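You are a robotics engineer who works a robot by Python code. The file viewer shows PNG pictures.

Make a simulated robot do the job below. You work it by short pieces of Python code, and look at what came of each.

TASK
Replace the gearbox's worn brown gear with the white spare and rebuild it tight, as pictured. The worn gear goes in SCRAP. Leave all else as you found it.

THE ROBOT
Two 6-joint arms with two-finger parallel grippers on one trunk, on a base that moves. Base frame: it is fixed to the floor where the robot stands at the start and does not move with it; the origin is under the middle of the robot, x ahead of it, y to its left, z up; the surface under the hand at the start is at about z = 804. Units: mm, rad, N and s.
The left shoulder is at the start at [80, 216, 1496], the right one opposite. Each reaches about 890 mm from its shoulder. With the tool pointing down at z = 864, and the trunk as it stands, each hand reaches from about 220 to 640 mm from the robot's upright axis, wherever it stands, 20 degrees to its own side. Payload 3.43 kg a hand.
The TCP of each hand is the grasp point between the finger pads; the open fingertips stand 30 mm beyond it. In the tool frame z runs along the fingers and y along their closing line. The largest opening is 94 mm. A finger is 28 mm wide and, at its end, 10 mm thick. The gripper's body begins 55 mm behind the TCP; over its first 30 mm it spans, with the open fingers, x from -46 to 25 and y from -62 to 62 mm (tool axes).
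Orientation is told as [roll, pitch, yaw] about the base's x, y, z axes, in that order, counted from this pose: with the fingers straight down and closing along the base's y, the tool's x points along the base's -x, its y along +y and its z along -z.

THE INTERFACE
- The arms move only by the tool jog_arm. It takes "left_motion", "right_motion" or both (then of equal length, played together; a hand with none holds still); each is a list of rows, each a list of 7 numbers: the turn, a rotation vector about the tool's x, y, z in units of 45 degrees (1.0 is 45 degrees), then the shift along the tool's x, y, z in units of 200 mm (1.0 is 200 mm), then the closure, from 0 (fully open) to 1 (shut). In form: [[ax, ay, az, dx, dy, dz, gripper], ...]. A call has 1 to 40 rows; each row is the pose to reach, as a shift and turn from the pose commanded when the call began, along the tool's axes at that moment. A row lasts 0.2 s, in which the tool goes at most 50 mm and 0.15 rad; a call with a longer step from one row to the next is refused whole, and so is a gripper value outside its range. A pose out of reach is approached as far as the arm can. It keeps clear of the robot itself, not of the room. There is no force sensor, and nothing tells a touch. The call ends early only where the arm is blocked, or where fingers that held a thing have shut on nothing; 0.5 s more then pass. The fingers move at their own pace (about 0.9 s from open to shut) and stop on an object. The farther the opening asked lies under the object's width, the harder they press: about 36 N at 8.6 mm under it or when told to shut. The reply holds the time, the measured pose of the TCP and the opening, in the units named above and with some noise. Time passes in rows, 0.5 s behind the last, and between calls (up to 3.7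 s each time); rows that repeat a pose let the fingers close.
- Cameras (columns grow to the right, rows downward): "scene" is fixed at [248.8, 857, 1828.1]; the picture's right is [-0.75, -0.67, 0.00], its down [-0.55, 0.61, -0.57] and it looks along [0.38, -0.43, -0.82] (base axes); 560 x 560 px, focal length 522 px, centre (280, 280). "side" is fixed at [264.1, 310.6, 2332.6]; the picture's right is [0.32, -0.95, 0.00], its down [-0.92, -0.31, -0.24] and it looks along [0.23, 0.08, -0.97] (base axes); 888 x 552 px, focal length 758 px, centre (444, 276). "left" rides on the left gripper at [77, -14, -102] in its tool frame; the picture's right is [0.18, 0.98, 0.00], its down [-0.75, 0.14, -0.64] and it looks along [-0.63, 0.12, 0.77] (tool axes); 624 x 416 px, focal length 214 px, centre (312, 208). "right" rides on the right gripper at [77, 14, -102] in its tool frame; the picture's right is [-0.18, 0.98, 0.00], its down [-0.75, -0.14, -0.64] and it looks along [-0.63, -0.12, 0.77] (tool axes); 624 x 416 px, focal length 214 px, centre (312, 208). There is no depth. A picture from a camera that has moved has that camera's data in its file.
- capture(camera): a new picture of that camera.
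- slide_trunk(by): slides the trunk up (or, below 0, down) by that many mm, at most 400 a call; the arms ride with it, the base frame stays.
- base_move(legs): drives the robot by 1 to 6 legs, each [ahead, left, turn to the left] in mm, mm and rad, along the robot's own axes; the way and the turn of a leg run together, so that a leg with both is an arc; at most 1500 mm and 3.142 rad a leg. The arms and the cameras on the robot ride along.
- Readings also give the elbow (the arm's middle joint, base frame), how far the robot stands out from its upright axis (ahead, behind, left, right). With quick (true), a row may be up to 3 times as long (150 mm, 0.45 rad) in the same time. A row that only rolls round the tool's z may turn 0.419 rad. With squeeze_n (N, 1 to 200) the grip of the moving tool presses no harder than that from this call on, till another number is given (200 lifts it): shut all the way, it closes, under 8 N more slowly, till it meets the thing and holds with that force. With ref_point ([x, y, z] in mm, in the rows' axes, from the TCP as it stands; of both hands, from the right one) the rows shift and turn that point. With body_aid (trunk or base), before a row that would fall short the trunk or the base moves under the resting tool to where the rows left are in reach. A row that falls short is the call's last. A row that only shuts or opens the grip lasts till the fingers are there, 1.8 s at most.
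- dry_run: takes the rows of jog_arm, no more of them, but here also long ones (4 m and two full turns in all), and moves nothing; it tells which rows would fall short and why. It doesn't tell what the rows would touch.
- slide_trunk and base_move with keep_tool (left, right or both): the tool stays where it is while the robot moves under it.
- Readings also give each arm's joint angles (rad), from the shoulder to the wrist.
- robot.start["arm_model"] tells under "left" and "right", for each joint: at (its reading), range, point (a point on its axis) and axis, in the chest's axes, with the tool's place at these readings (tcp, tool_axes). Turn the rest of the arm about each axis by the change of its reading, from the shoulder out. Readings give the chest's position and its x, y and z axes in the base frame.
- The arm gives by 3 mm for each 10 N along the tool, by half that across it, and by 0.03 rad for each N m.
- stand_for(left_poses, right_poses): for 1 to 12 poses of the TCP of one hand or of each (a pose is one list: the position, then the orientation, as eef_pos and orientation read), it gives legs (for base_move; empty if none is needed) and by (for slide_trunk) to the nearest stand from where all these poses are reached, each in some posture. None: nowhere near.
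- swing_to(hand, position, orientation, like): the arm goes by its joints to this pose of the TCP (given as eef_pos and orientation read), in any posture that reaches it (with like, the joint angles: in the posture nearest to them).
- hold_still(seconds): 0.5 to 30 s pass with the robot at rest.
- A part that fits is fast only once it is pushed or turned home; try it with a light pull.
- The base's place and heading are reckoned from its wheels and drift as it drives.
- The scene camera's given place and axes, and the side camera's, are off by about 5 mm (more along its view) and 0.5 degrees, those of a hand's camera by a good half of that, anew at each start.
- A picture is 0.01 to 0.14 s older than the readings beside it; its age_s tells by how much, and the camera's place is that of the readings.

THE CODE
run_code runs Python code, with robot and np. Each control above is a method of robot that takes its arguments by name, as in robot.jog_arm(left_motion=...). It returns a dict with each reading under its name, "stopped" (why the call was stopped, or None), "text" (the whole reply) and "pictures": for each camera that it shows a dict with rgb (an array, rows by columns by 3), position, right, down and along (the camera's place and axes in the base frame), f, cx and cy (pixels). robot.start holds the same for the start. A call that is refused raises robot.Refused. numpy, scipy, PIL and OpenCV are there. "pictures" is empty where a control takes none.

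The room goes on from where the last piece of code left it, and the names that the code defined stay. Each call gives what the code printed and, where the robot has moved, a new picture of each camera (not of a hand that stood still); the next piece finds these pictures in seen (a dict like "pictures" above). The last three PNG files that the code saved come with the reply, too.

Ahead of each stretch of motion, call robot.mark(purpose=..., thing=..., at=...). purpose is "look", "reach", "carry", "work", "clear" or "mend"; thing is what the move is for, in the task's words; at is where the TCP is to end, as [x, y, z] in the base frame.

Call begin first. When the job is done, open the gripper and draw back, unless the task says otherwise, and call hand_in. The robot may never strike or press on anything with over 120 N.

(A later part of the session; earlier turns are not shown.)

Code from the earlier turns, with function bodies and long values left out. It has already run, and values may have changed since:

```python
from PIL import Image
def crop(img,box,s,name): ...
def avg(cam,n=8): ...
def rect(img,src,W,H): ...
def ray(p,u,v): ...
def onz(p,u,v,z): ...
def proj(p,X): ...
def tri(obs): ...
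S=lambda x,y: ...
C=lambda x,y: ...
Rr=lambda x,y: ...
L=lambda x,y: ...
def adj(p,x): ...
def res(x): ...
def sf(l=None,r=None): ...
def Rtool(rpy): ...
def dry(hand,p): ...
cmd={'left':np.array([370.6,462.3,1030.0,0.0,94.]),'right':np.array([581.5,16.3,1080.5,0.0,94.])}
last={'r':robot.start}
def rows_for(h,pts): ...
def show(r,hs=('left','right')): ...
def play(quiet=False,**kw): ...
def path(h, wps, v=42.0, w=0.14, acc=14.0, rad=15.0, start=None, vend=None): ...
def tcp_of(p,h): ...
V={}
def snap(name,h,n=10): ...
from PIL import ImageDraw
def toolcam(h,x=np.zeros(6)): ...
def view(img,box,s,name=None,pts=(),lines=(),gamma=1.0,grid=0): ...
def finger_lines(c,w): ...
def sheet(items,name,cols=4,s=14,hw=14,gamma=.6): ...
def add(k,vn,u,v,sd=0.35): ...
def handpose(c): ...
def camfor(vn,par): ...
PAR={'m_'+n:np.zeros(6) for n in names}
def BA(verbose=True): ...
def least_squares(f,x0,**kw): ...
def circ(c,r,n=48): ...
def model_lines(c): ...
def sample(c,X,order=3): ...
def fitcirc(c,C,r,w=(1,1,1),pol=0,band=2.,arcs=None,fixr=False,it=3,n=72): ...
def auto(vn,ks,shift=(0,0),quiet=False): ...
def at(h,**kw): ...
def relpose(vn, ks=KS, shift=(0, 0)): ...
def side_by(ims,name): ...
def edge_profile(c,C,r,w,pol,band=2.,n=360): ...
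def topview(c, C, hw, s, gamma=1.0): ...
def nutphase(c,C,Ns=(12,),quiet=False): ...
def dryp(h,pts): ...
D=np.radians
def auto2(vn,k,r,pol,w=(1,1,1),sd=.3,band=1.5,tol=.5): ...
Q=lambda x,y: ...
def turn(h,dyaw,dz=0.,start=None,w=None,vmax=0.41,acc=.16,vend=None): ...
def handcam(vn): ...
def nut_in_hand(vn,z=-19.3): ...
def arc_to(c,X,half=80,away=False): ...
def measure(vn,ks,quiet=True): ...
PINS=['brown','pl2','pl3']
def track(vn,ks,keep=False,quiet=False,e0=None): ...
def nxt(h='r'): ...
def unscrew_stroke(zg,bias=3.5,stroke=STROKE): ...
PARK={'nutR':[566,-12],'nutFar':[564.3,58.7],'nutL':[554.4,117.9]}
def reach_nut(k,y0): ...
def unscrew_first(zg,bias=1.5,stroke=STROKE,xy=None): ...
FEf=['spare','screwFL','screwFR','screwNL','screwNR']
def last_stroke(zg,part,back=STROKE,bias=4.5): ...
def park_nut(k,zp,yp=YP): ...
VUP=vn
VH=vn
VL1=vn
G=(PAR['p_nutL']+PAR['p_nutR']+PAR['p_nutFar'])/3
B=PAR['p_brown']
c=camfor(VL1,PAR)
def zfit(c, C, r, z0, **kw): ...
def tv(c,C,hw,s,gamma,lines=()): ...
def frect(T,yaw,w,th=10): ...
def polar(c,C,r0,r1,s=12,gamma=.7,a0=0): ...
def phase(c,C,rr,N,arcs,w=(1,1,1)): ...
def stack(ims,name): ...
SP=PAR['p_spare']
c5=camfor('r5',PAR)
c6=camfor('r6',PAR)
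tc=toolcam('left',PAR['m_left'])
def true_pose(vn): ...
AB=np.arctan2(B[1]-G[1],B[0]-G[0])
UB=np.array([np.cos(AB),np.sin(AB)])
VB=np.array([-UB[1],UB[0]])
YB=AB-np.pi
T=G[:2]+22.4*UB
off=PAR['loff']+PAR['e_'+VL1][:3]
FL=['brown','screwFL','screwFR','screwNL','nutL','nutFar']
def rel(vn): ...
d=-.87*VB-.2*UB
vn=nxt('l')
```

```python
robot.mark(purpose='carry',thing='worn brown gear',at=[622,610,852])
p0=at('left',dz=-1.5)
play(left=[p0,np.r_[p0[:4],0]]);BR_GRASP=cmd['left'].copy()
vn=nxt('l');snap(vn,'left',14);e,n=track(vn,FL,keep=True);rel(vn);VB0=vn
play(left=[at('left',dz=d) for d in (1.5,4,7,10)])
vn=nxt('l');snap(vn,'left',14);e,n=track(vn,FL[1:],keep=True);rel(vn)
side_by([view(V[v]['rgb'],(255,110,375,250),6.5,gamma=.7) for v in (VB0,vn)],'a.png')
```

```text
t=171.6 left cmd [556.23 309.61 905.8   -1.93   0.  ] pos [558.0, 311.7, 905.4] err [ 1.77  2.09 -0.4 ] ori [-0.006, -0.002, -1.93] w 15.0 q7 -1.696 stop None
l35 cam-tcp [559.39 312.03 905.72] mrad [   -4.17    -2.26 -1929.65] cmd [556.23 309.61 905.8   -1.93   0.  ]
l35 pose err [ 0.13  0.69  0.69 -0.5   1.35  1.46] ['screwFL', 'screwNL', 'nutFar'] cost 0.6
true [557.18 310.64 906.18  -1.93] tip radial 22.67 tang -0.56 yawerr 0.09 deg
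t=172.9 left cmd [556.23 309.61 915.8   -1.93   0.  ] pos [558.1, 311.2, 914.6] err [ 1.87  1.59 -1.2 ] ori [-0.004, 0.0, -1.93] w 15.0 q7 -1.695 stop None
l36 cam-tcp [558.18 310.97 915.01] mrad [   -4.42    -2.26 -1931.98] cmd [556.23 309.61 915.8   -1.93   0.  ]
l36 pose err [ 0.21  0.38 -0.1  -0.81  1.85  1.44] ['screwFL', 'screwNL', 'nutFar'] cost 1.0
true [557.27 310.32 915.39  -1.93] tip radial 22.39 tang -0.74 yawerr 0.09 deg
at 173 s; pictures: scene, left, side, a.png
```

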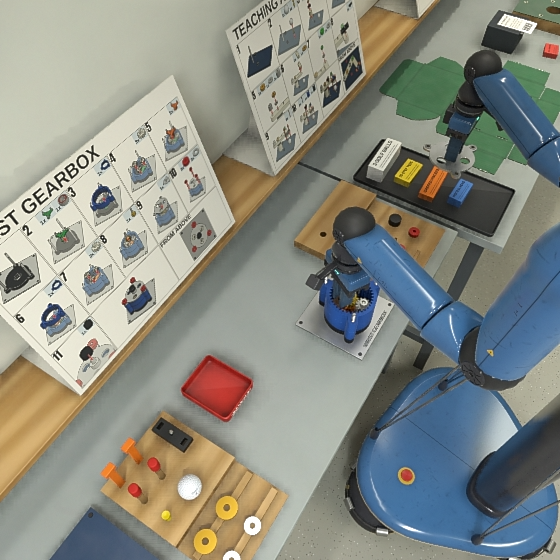

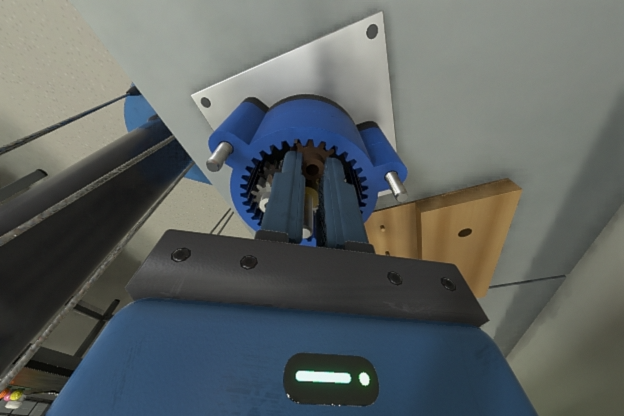

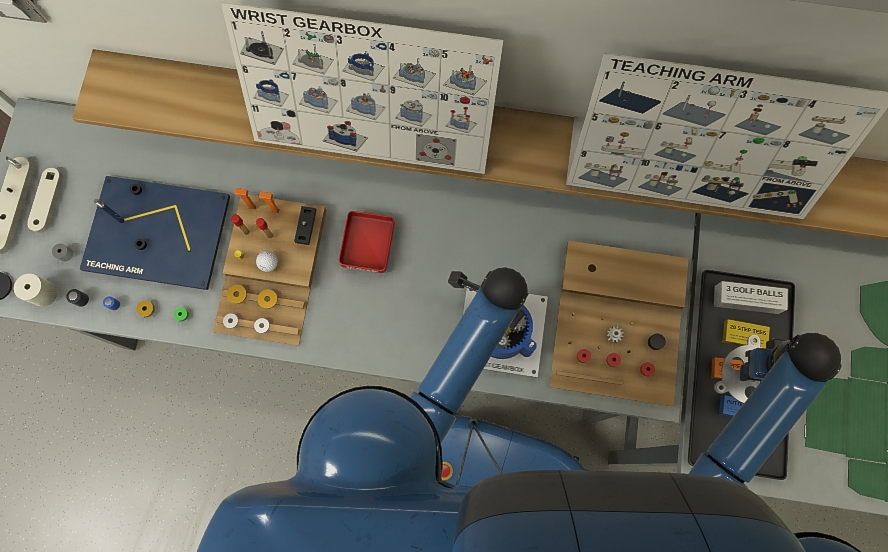

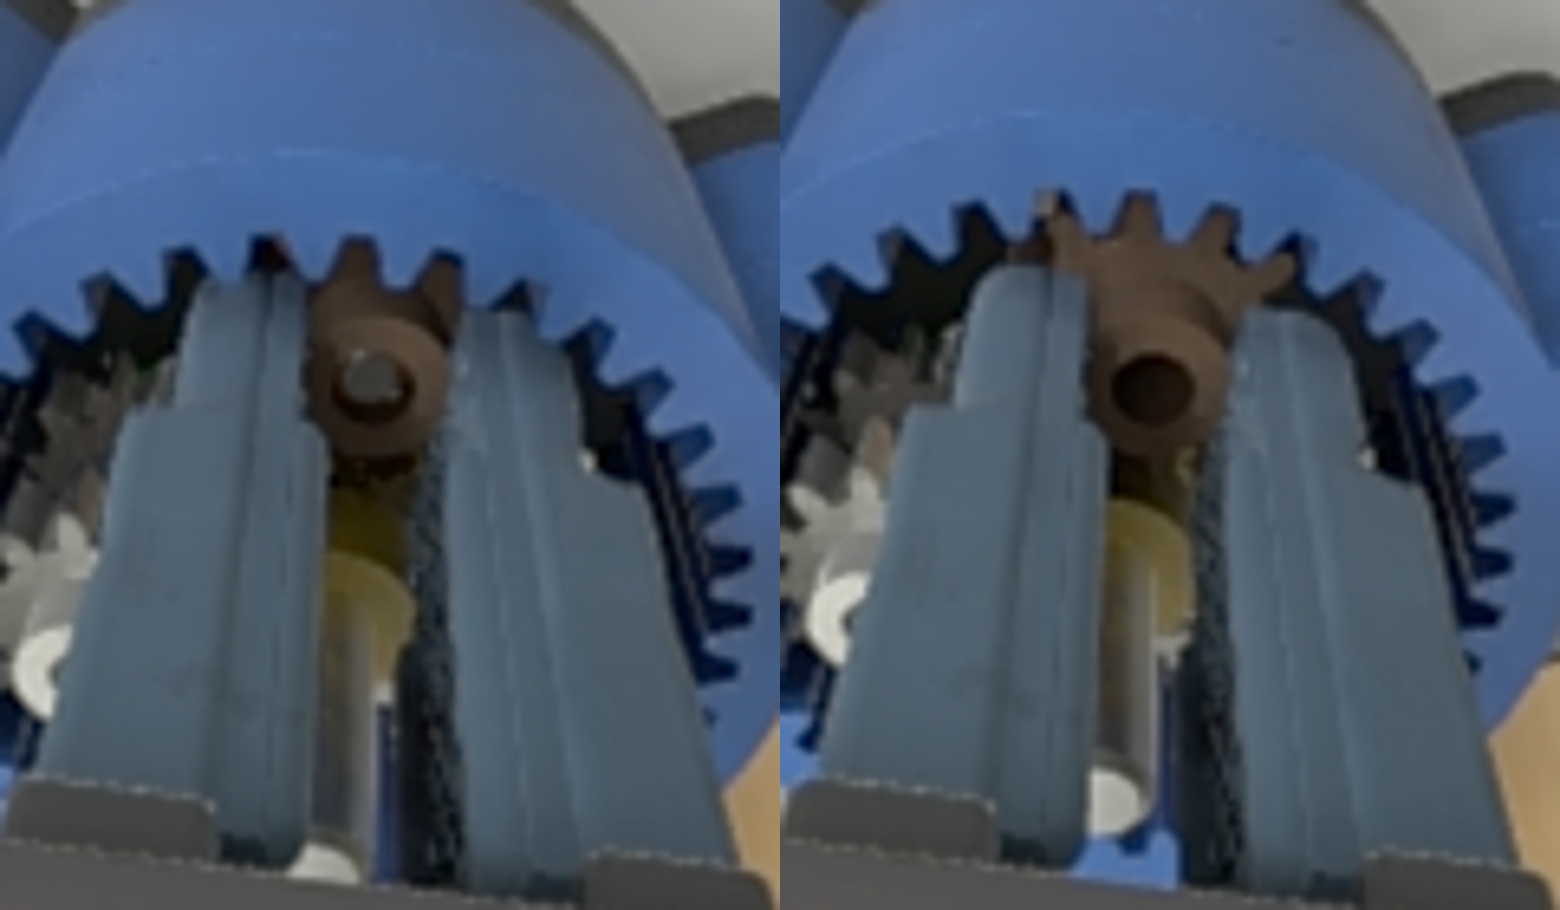

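```python
play(left=[at('left',dz=d) for d in (3,7,12,17,22,26)])
vn=nxt('l');snap(vn,'left',14);e,n=track(vn,FL[1:],keep=True);rel(vn);VB1=vn
view(V[vn]['rgb'],(255,100,375,230),7,'a.png',gamma=.7)
cl=camfor('l1',PAR);cr=V[VUP]['cam'];cs=camfor('side0',PAR)
side_by([view(cl['rgb'],(245,120,330,205),7),view(cr['rgb'],(475,105,615,225),5),view(cs['rgb'],(330,205,405,280),6)],'b.png')
```

```text
t=174.5 left cmd [556.23 309.61 941.8   -1.93   0.  ] pos [557.3, 311.9, 941.4] err [ 1.07  2.29 -0.4 ] ori [-0.004, -0.002, -1.93] w 15.0 q7 -1.695 stop None
l37 cam-tcp [559.38 311.93 940.33] mrad [   -4.62    -1.39 -1930.95] cmd [556.23 309.61 941.8   -1.93   0.  ]
l37 pose err [-0.6   0.26  0.01  0.06  0.16  1.15] ['screwFL', 'screwNL'] cost 0.1
true [556.46 310.21 941.5   -1.93] tip radial 22.04 tang -0.06 yawerr 0.08 deg
at 174 s; pictures: scene, left, side, a.png, b.png
```

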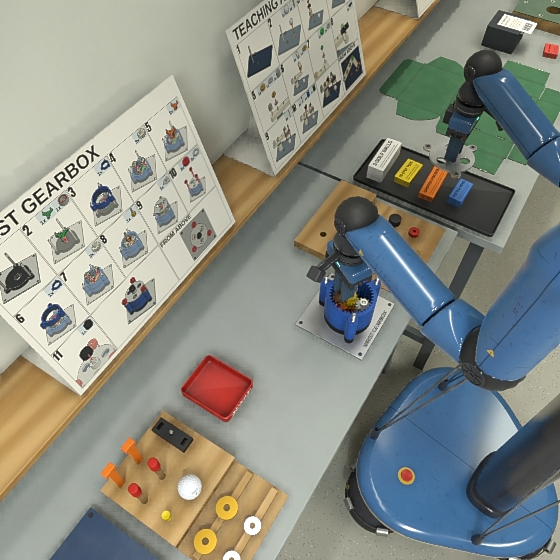

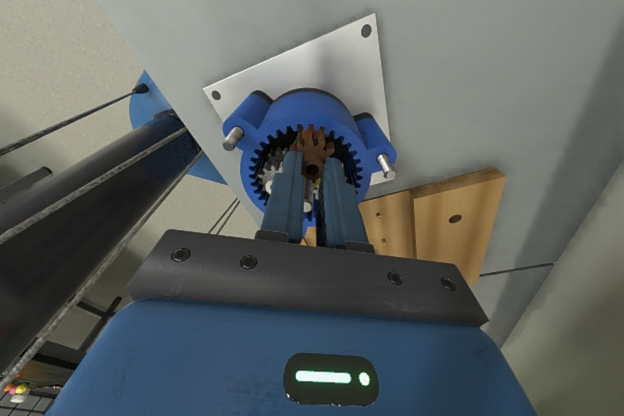

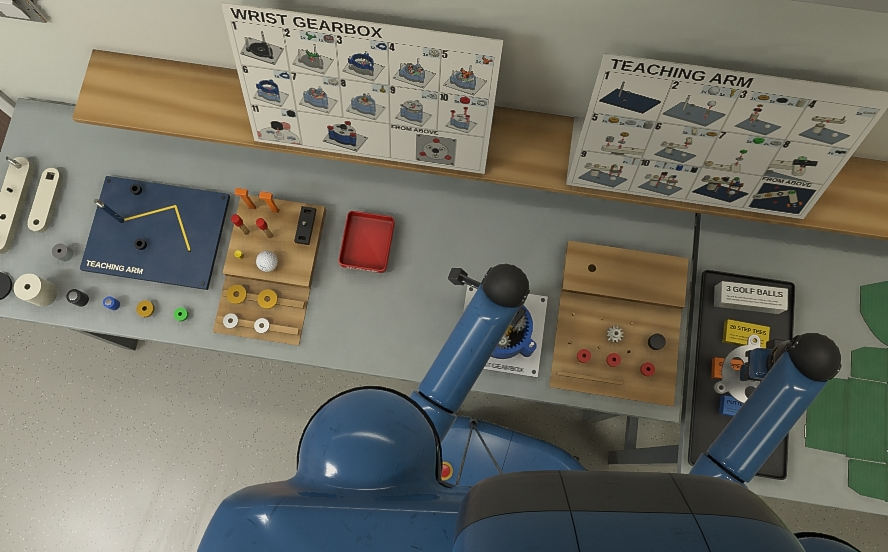

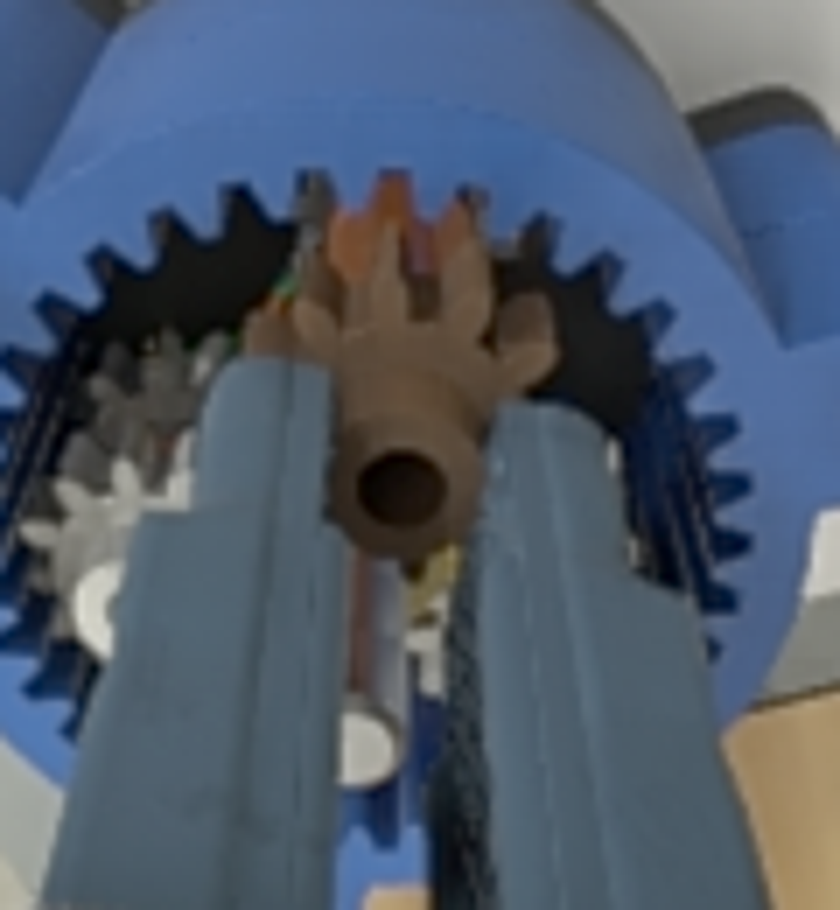

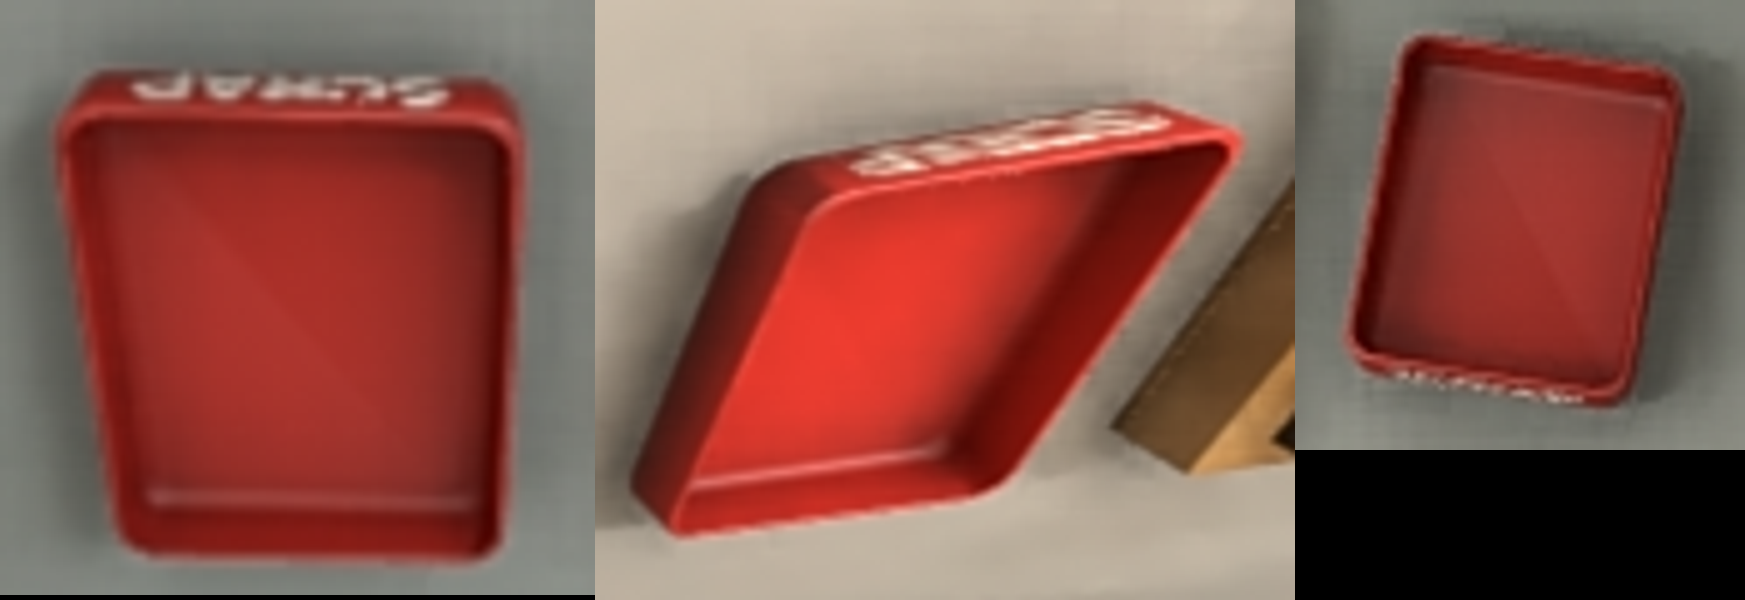

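```python
a=lambda x,y:(cl,245+x/7,120+y/7);b=lambda x,y:(cr,475+(x-595)/5,105+y/5)
for n,p,q in [('rim NR',(70,122),(822,203)),('rim NL',(510,130),(1237,137)),('rim FR',(127,547),(678,532)),('rim FL',(495,555),(1003,487)),('floor FL',(478,512),(950,452))]:
    print(n,*tri([a(*p),b(*q)]))
def gear_in_hand(vn,zt=-22.2,x0=-7.2,pol=1):
    c=handcam(vn)
    o=fitcirc(c,[x0,0,zt],4.05,pol=pol,band=2.5,fixr=True)
    ph=phase(c,[o[0][0],o[0][1],zt-9.5],[14,15],12,[(150,210)])
    print(vn,'bore',o[0],'in %.2f'%o[3],'phase',ph);return o[0]
for vn in ('l36',VB1): gear_in_hand(vn)
# shelf front edge
for px in [(74,120),(300,155),(530,190)]: print(onz(cs,*px,1058))
```

```text
rim NR [594.34 558.99 821.23] [array([ 0.1, -0.6]), array([-0.2,  0.7])]
rim NL [579.04 650.33 821.3 ] [array([ 0.1, -0.3]), array([-0.2,  0.4])]
rim FR [703.3  576.12 824.55] [array([ 0.1, -0.3]), array([-0. ,  0.4])]
rim FL [688.98 669.45 822.82] [array([ 0.1, -0.6]), array([-0.1,  0.7])]
floor FL [687.15 664.73 807.34] [array([ 0.1, -0.7]), array([-0.1,  0.8])]
l36 bore [ -7.14  -0.19 -22.2 ] in 1.00 phase [(0.12, 35.1)]
l37 bore [ -7.21  -0.19 -22.2 ] in 1.00 phase [(16.9, 25.3)]
[ 632.37 1154.76 1058.  ]
[ 697.47  736.19 1058.  ]
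[ 763.14  321.61 1058.  ]
at 174 s; pictures: none, as the robot has not moved
```

```python
robot.mark(purpose='carry',thing='worn brown gear',at=[620,604,847.5])
pts=path('left',[[None,None,975],[585,500,955],[618,604,890],[620,604,847.5]],vend=2.5,acc=12,rad=14)
assert dryp('left',pts)
play(left=pts+[np.r_[pts[-1][:4],26]])
vn=nxt('l');snap(vn,'left',10);gear_in_hand(vn)
snap('side3','side',6);snap('scene3','scene',6)
side_by([view(V['side3']['rgb'],(465,280,545,360),9,gamma=.7),view(V['scene3']['rgb'],(310,255,390,335),9,gamma=.7)],'b.png')
```

```text
t=177.7 left cmd [620.   604.   847.5   -1.93  26.  ] pos [622.4, 605.9, 845.8] err [ 2.4  1.9 -1.7] ori [-0.002, 0.0, -1.93] w 26.0 q7 -2.459 stop None
l38 cam-tcp [621.8  606.86 845.74] mrad [   -2.44    -2.41 -1931.49] cmd [620.   604.   847.5   -1.93  26.  ]
l38 bore [ -6.22  -0.13 -22.2 ] in 1.00 phase [(16.33, 36.8)]
at 178 s; pictures: scene, left, side, b.png
```

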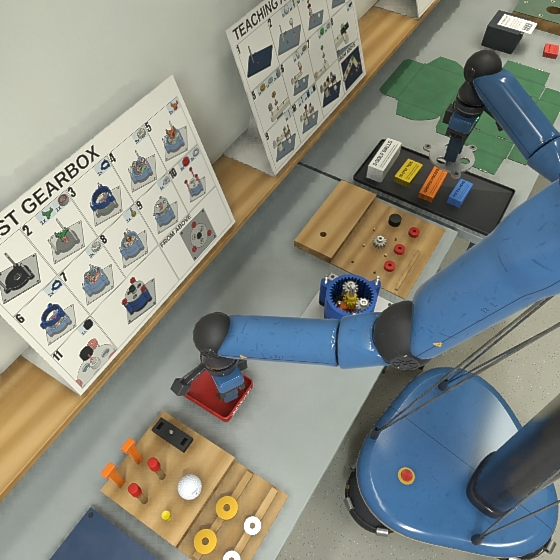

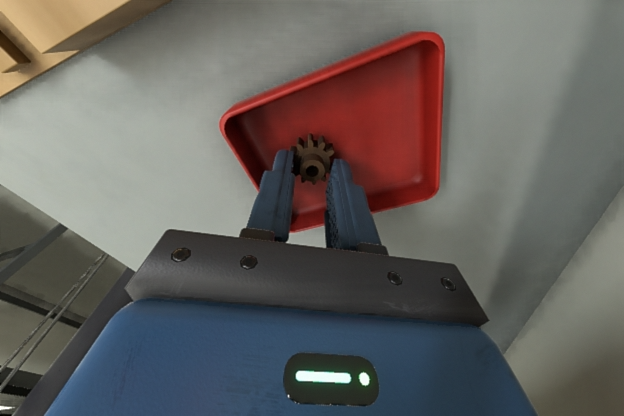

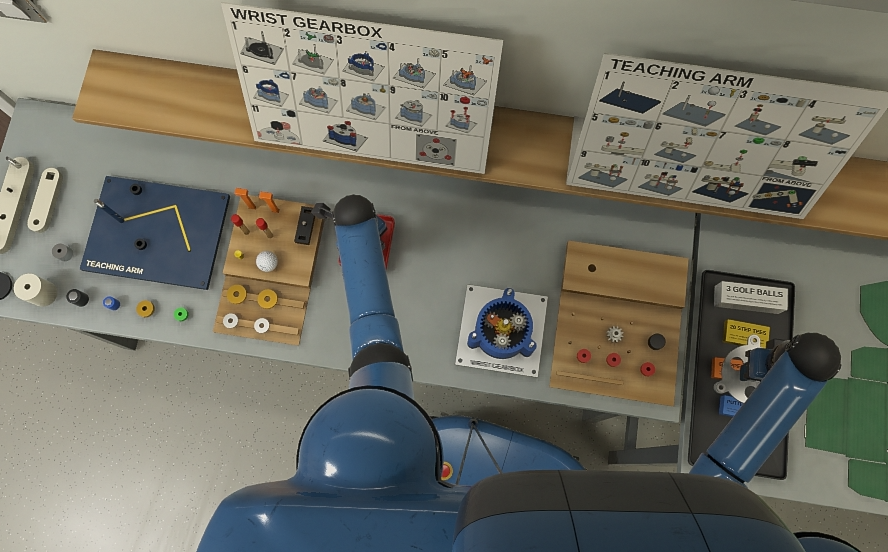

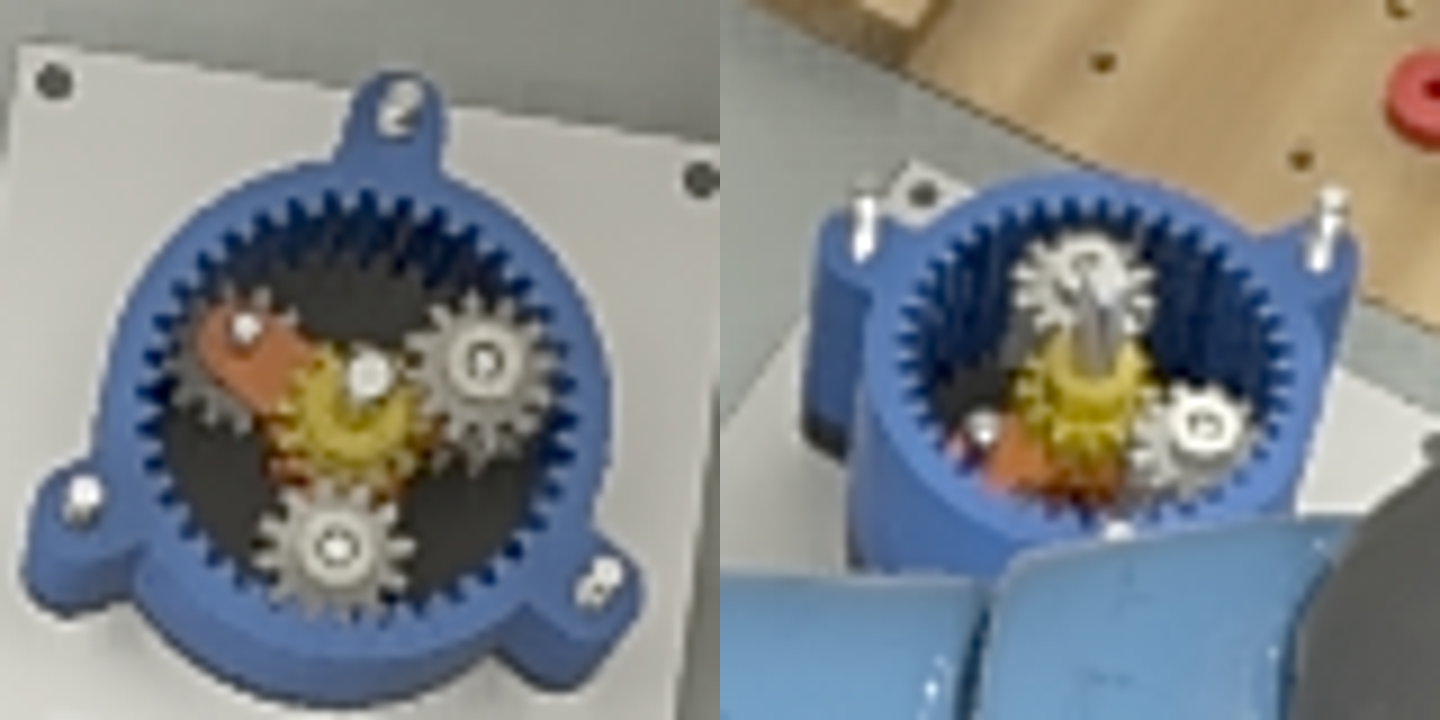

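```python
YS=D(28.2-15.1-120);SP=PAR['p_spare'];TS=SP[:2]+7.2*np.array([np.cos(YS),np.sin(YS)])
robot.mark(purpose='reach',thing='white spare gear',at=[TS[0],TS[1],847.3])
p1=path('left',[[None,None,885],[590,480,975],[572,310,975]],acc=13,rad=16)
p2=path('left',[[595,170,965,YS],[TS[0]-.5,TS[1]-.8,885,YS],[None,None,847.8]],acc=13,vend=4,rad=16,start=p1[-1])
assert dryp('left',p1+p2)
play(left=p1)
vn=nxt('l');snap(vn,'left',14);e,n=track(vn,FEf+['nutL','nutR','nutFar'],keep=True);VPIN=vn
c=V[vn]['cam']
for k in PINS: print(k,PAR['p_'+k],fitcirc(c,PAR['p_'+k],2.7,pol=-1,band=1.5))
print('sun',phase(c,[G[0],G[1],874.6],[14.5,15.5],12,[(-20,40),(40,100),(90,150)],w=(1,1,0)))
u,v=proj(c,B).astype(int);view(c['rgb'],(u-55,v-35,u+55,v+75),8,'a.png',gamma=.75,pts=[proj(c,B)])
play(left=p2)
vn=nxt('l');snap(vn,'left',14);e,n=track(vn,['spare']);gear_in_hand(vn)
view(V[vn]['rgb'],(255,110,375,230),7,'b.png',gamma=.9)
```

```text
t=180.4 left cmd [572.   310.   975.    -1.93  26.  ] pos [573.9, 310.8, 972.9] err [ 1.9  0.8 -2.1] ori [-0.003, 0.001, -1.931] w 26.0 q7 -1.705 stop None
l39 cam-tcp [573.99 311.66 972.38] mrad [   -1.7     -0.23 -1932.38] cmd [572.   310.   975.    -1.93  26.  ]
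l39 pose err [-0.4   0.03 -1.77  0.56 -0.85  0.21] ['screwFL', 'screwFR', 'screwNL', 'nutFar'] cost 0.5
brown [559.05 317.34 882.29] (array([559.35, 317.61, 882.29]), np.float64(2.5618354561949794), np.float64(0.12003804224436743), np.float64(0.875))
pl2 [519.04 284.53 882.33] (array([518.41, 284.95, 882.33]), np.float64(1.590405685651748), np.float64(0.15640593993025909), np.float64(0.8611111111111112))
pl3 [567.55 266.28 882.29] (array([567.57, 266.39, 882.29]), np.float64(2.4496745431904463), np.float64(0.060607735162466314), np.float64(1.0))
sun [(10.69, 41.5), (10.12, 32.5), (7.93, 25.7)]
t=183.0 left cmd [613.19  61.78 847.8   -1.87  26.  ] pos [614.1, 62.6, 848.9] err [0.91 0.82 1.1 ] ori [0.001, 0.001, -1.866] w 26.0 q7 -1.145 stop None
l40 cam-tcp [614.3   63.81 848.27] mrad [   -0.79     1.34 -1866.76] cmd [613.19  61.78 847.8   -1.87  26.  ]
l40 no features
l40 bore [ -7.24  -2.6  -22.2 ] in 0.53 phase [(6.36, 1.6)]
at 183 s; pictures: scene, left, side, a.png, b.png
```

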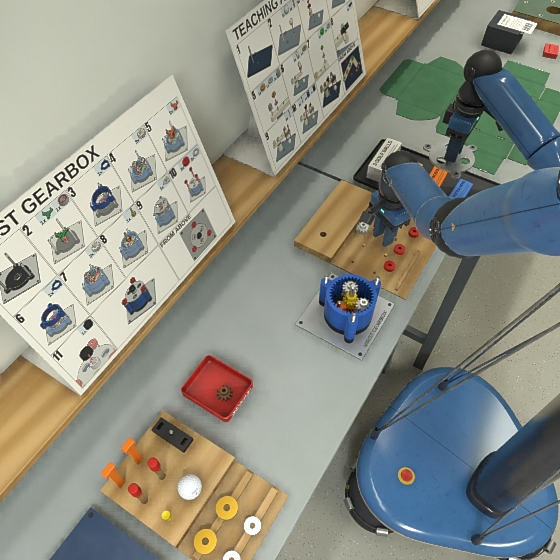

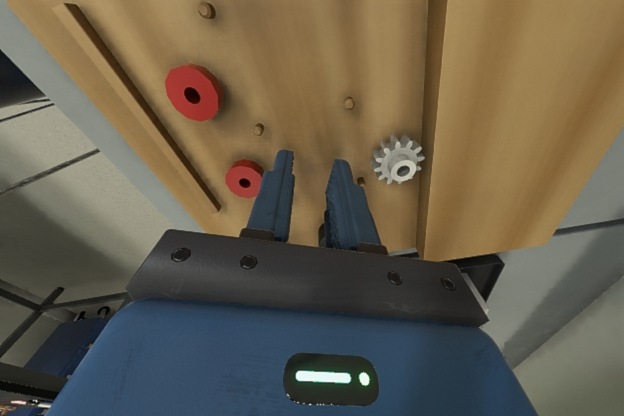

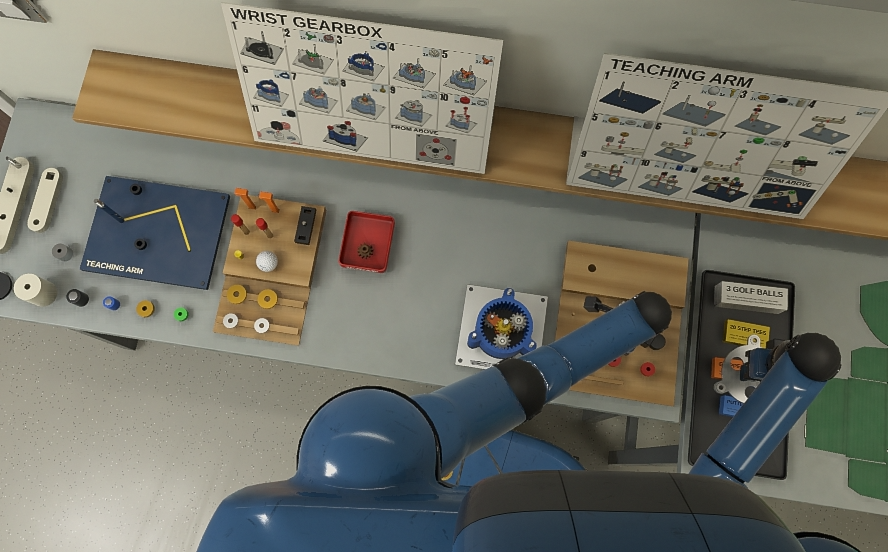

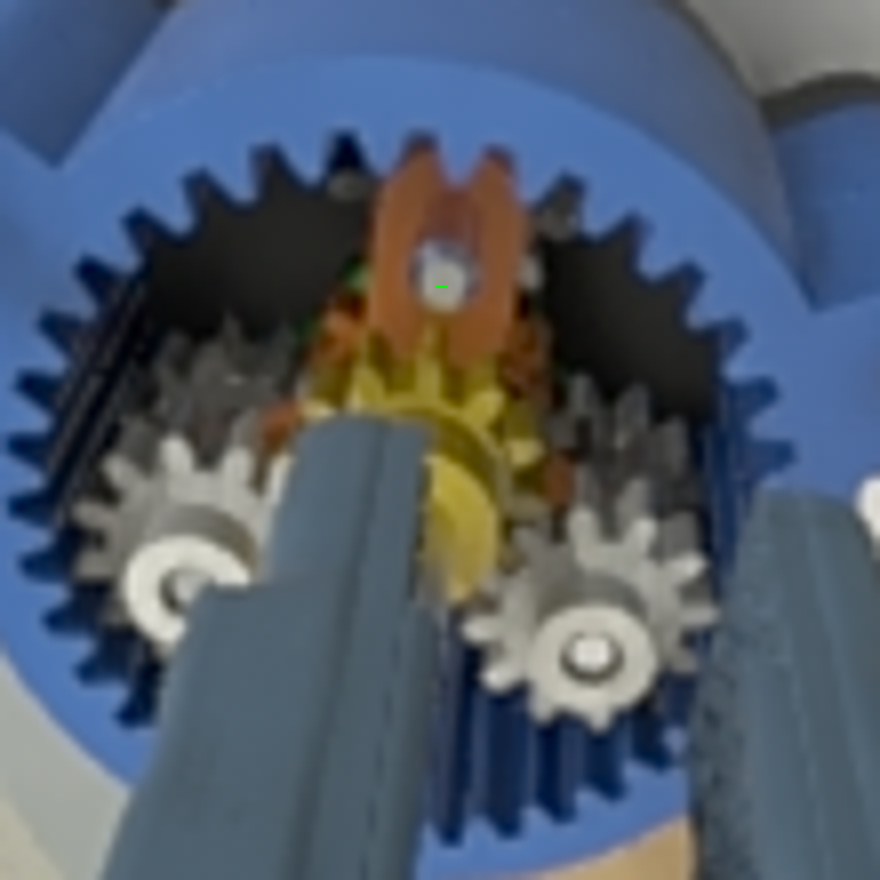

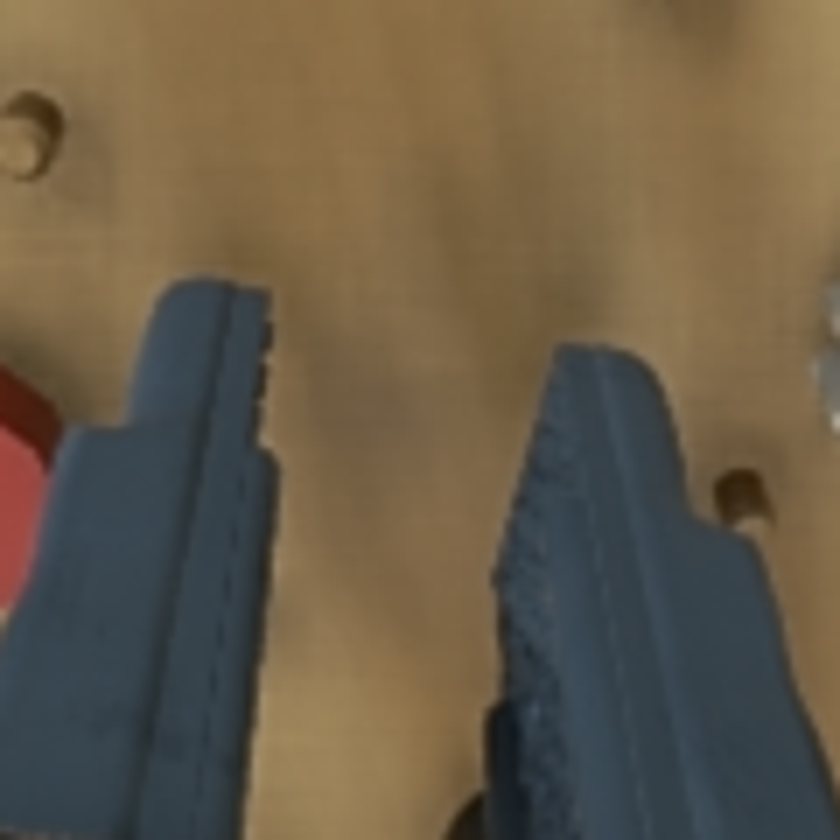

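```python
c=V['l40']['cam']
for k in ('peg2','peg3','peg4','peg5'): print(k,proj(c,PAR['p_'+k]))
X=onz(c,403,171,825.1);o=fitcirc(c,X,4.05,pol=1);print(o,fitcirc(c,o[0],8,pol=-1,arcs=arc_to(c,X,70)))
SP2=o[0]
for dz in (9,9.5,10): print(phase(c,SP2-[0,0,dz],[14.5,15.5],12,[(0,60),(60,150),(150,240)],w=(0,0,1)))
vn=nxt();snap(vn,'right',10);cr=camfor(vn,PAR)
snap('side4','side',4);snap('scene4','scene',4)
view(c['rgb'],(150,0,470,270),4.5,'a.png',pts=[proj(c,PAR['p_'+k]) for k in ('peg2','peg3','peg4','peg5','spare')]+[proj(c,PARK[k]+[819.5]) for k in PARK],gamma=.85)
side_by([view(V[v]['rgb'],(380,0,624,240),3.2) for v in (VH,vn)],'b.png')
print(onz(c,421,150,804.5),onz(c,418,230,804.5),onz(c,436,150,822.8),onz(c,426,240,822.8))
```

```text
peg2 [347.84 104.05]
peg3 [360.41 184.69]
peg4 [200.05   8.82]
peg5 [255.48 130.44]
(array([674.57,  61.74, 825.1 ]), np.float64(4.045162046149416), np.float64(0.05926793041916323), np.float64(1.0)) (array([674.49,  61.92, 825.1 ]), np.float64(7.781540510507708), np.float64(0.061863784953936296), np.float64(1.0))
[(12.12, 26.4), (11.58, 21.6), (10.53, 23.3)]
[(10.82, 25.0), (11.12, 21.9), (11.65, 23.8)]
[(9.42, 23.4), (10.72, 21.5), (12.73, 24.0)]
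r41 cam-tcp [ 591.16 -164.56  982.01] mrad [ -0.68   0.08 167.17] cmd [ 590.   -165.    982.      0.17    0.  ]
[692.82  64.9  804.5 ] [707.73 -18.32 804.5 ] [693.11  73.44 822.8 ] [706.4  -11.62 822.8 ]
at 183 s; pictures: a.png, b.png
```

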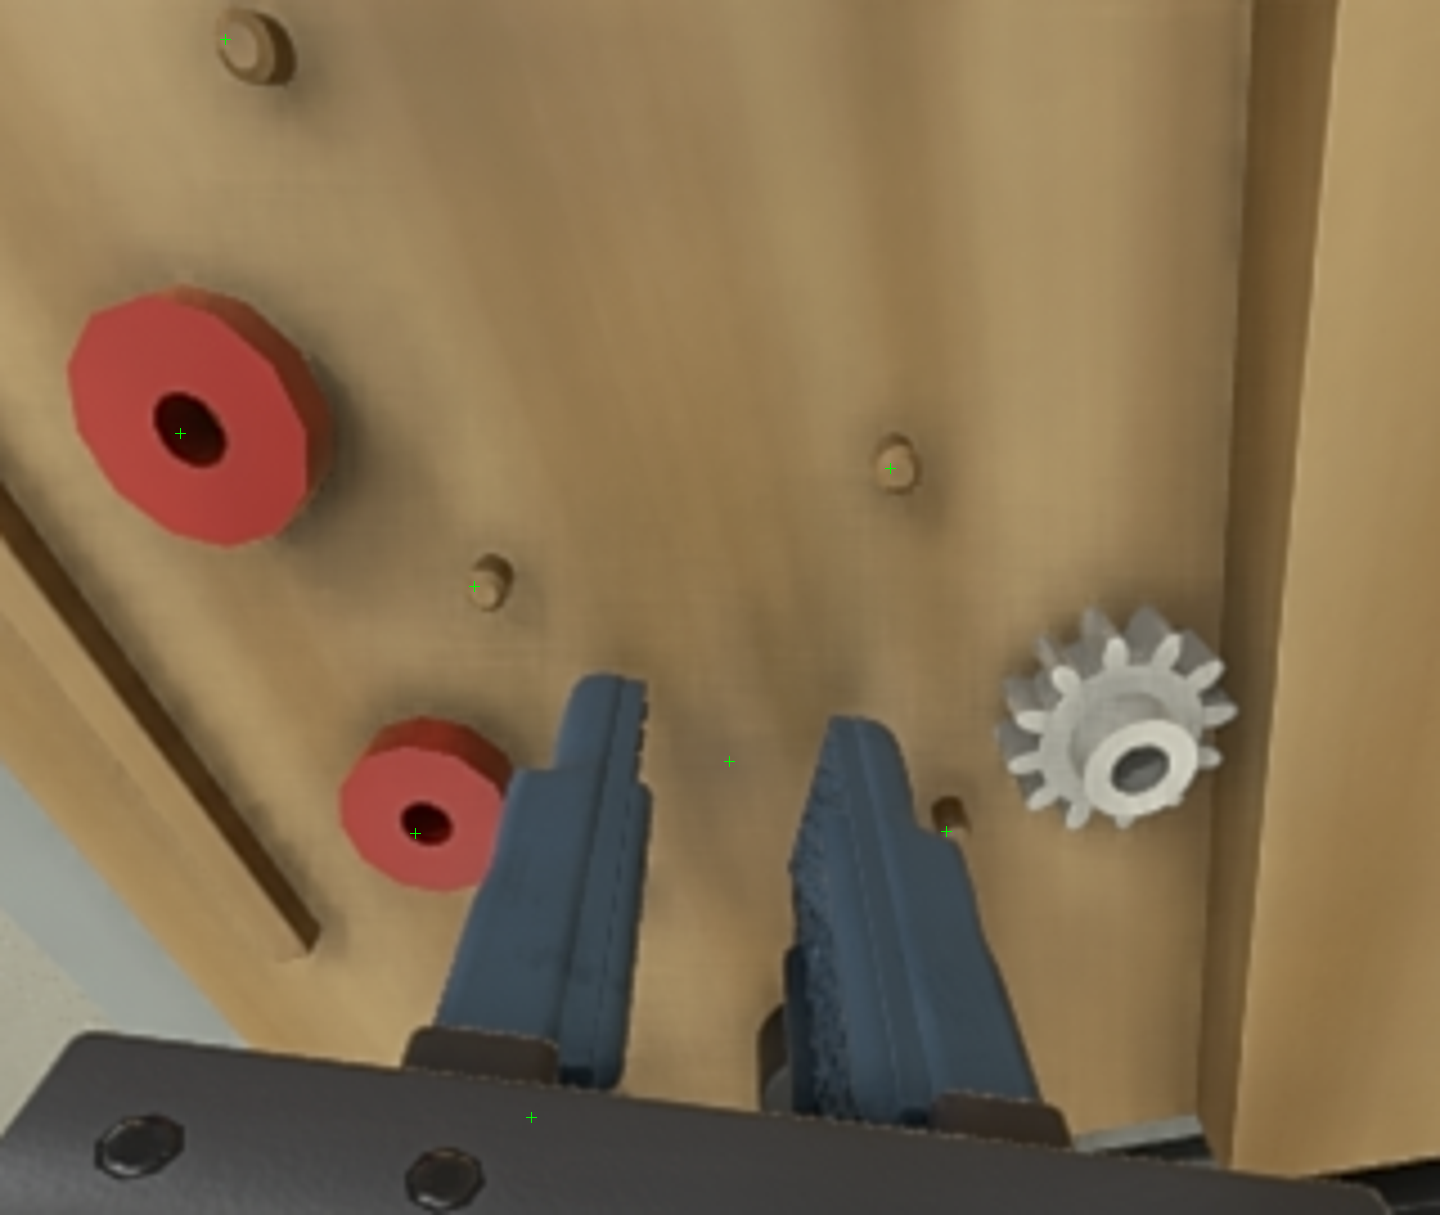

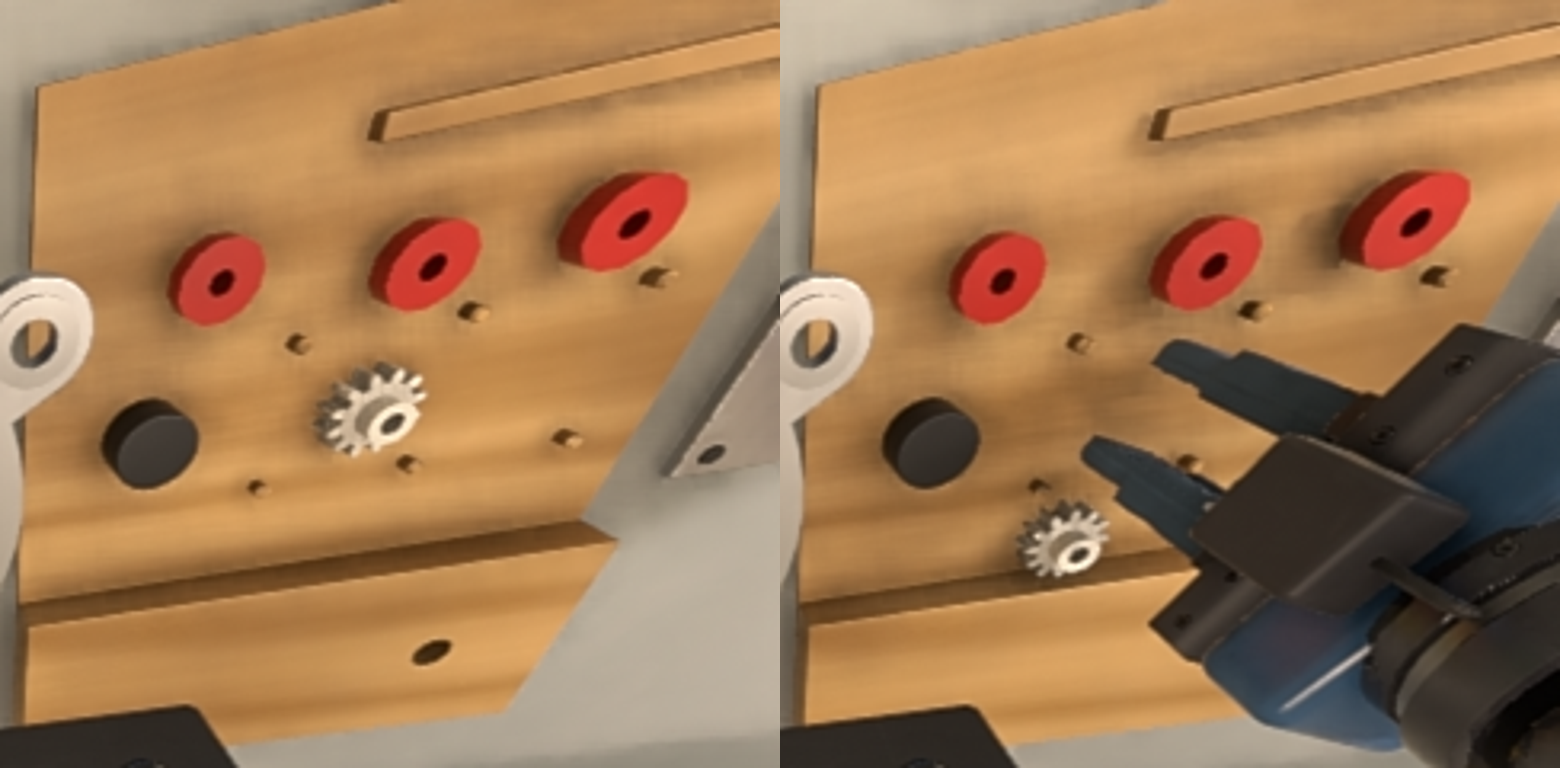

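```python
YS=D(11.2-15.1-150);TS=SP2[:2]+7.2*np.array([np.cos(YS),np.sin(YS)])
robot.mark(purpose='mend',thing='white spare gear',at=[TS[0],TS[1],847.3])
pts=path('left',[[None,None,862],[TS[0]-.8,TS[1]-.4,905,YS]],acc=9,vend=7,rad=12)
assert dryp('left',pts)
play(left=pts)
r=robot.slide_trunk(by=-40);last['r']=r
for h in cmd: cmd[h][2]-=40
show(r);print(r['chest position'],r['trunk travel left (down, up)'])
vn=nxt('l');snap(vn,'left',14);c=camfor(vn,PAR)
o=fitcirc(c,SP2,4.05,pol=1,band=3);print(o)
print(tri([(c,*proj(c,o[0])),(V['l40']['cam'],*proj(V['l40']['cam'],SP2))]))
print(phase(c,o[0]-[0,0,9.5],[14.5,15.5],12,[(-4,56)],w=(0,0,1)))
view(c['rgb'],(230,90,400,240),6,'a.png',gamma=.9)
```

```text
t=185.4 left cmd [667.3   58.17 905.    -2.69  26.  ] pos [669.3, 60.3, 905.1] err [2.   2.13 0.1 ] ori [0.004, -0.001, -2.683] w 26.0 q7 -2.032 stop None
t=186.5 left cmd [667.3   58.17 865.    -2.69  26.  ] pos [669.8, 60.9, 864.7] err [ 2.5   2.73 -0.3 ] ori [0.005, -0.002, -2.683] w 26.0 q7 -2.03 stop None
t=186.5 right cmd [ 590.   -165.    942.      0.17    0.  ] pos [592.0, -164.1, 941.5] err [ 2.   0.9 -0.5] ori [-0.001, -0.001, 0.166] w 25.4 q7 -0.501 stop None
[164.6, 170.8, 1455.8] [-787.0, 53.0]
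l42 cam-tcp [669.19  62.07 863.94] mrad [    2.89    -2.53 -2684.4 ] cmd [667.3   58.17 865.    -2.69  26.  ]
(array([675.16,  59.79, 825.1 ]), np.float64(4.087272190400672), np.float64(0.06844650640437111), np.float64(1.0))
(array([675. ,  60.1, 823.8]), [array([-0.5, -0.9]), array([-0.4,  1.1])])
[(11.96, 16.3)]
at 187 s; pictures: scene, right, left, side, a.png
```

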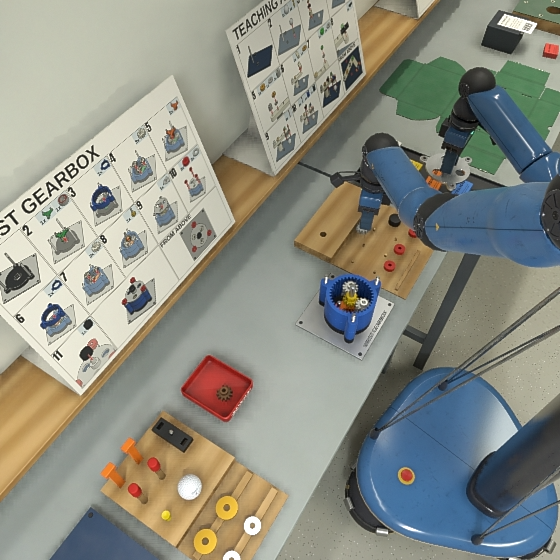

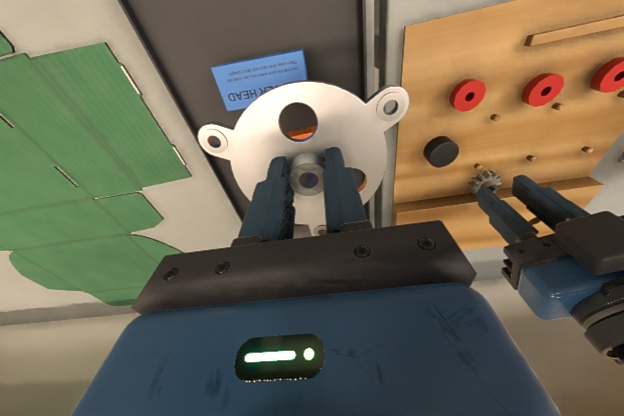

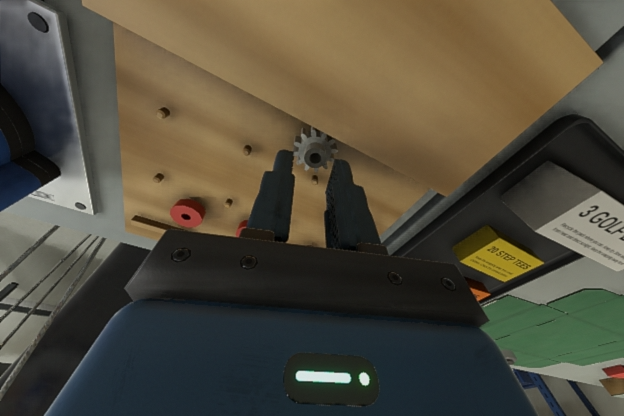

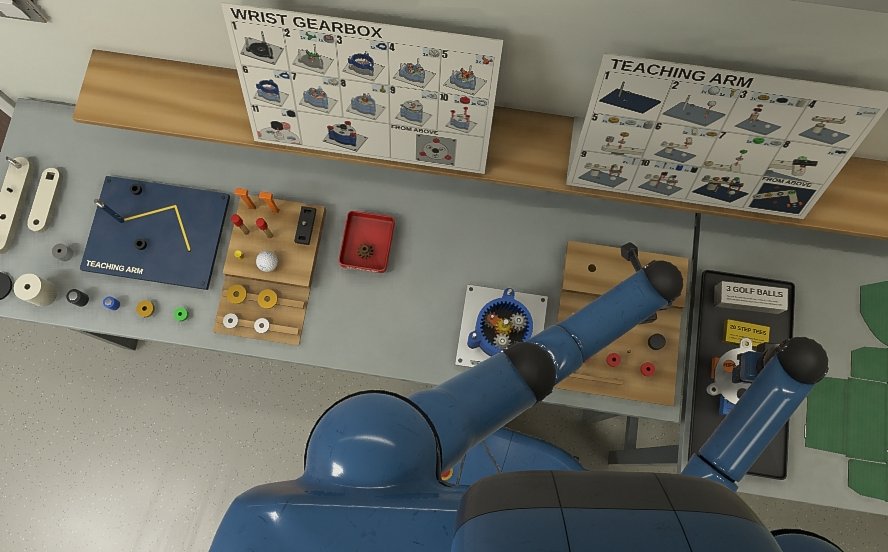

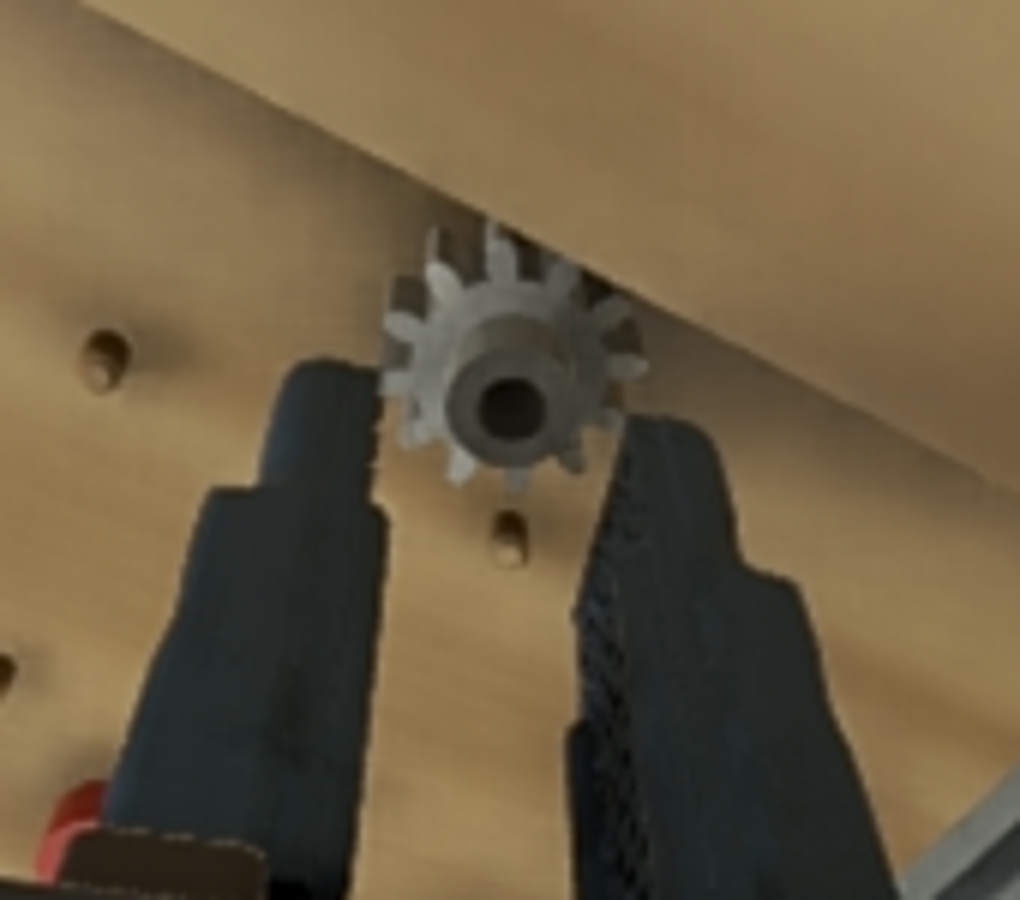

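```python
e,n=track('l42',['screwFR','screwNR'],e0=[0,1.5,0,0,0,0])
d=o[0][:2]-SP2[:2]
robot.mark(purpose='reach',thing='white spare gear',at=[TS[0],TS[1],847.3])
pts=[at('left',dx=d[0],dy=d[1],z=z) for z in (861,855,850.5,847.6)]
assert dryp('left',pts)
play(left=pts)
vn=nxt('l');snap(vn,'left',14);e,n=track(vn,['screwFR','screwNR'],e0=[0,1.5,0,0,0,0]);g=gear_in_hand(vn)
c=V[vn]['cam'];print(true_pose(vn),fitcirc(c,SP2,4.05,pol=1,band=3))
side_by([view(V[v]['rgb'],(255,110,375,230),6.5,gamma=.7) for v in ('l38',vn)],'a.png')
```

```text
l42 no features
t=187.7 left cmd [667.89  56.23 847.6   -2.69  26.  ] pos [669.4, 58.2, 846.8] err [ 1.51  1.97 -0.8 ] ori [0.007, -0.002, -2.683] w 26.0 q7 -2.026 stop None
l43 cam-tcp [670.24  59.29 847.52] mrad [    4.74    -2.05 -2683.83] cmd [667.89  56.23 847.6   -2.69  26.  ]
l43 no features
l43 bore [ -8.18  -0.59 -22.2 ] in 0.89 phase [(15.89, 51.6)]
(array([668.72,  58.06, 847.29,  -2.69]), array([0., 0.])) (array([675.8 ,  62.19, 825.1 ]), np.float64(4.048673815487026), np.float64(0.0776841739465548), np.float64(0.8888888888888888))
at 188 s; pictures: scene, left, side, a.png
```

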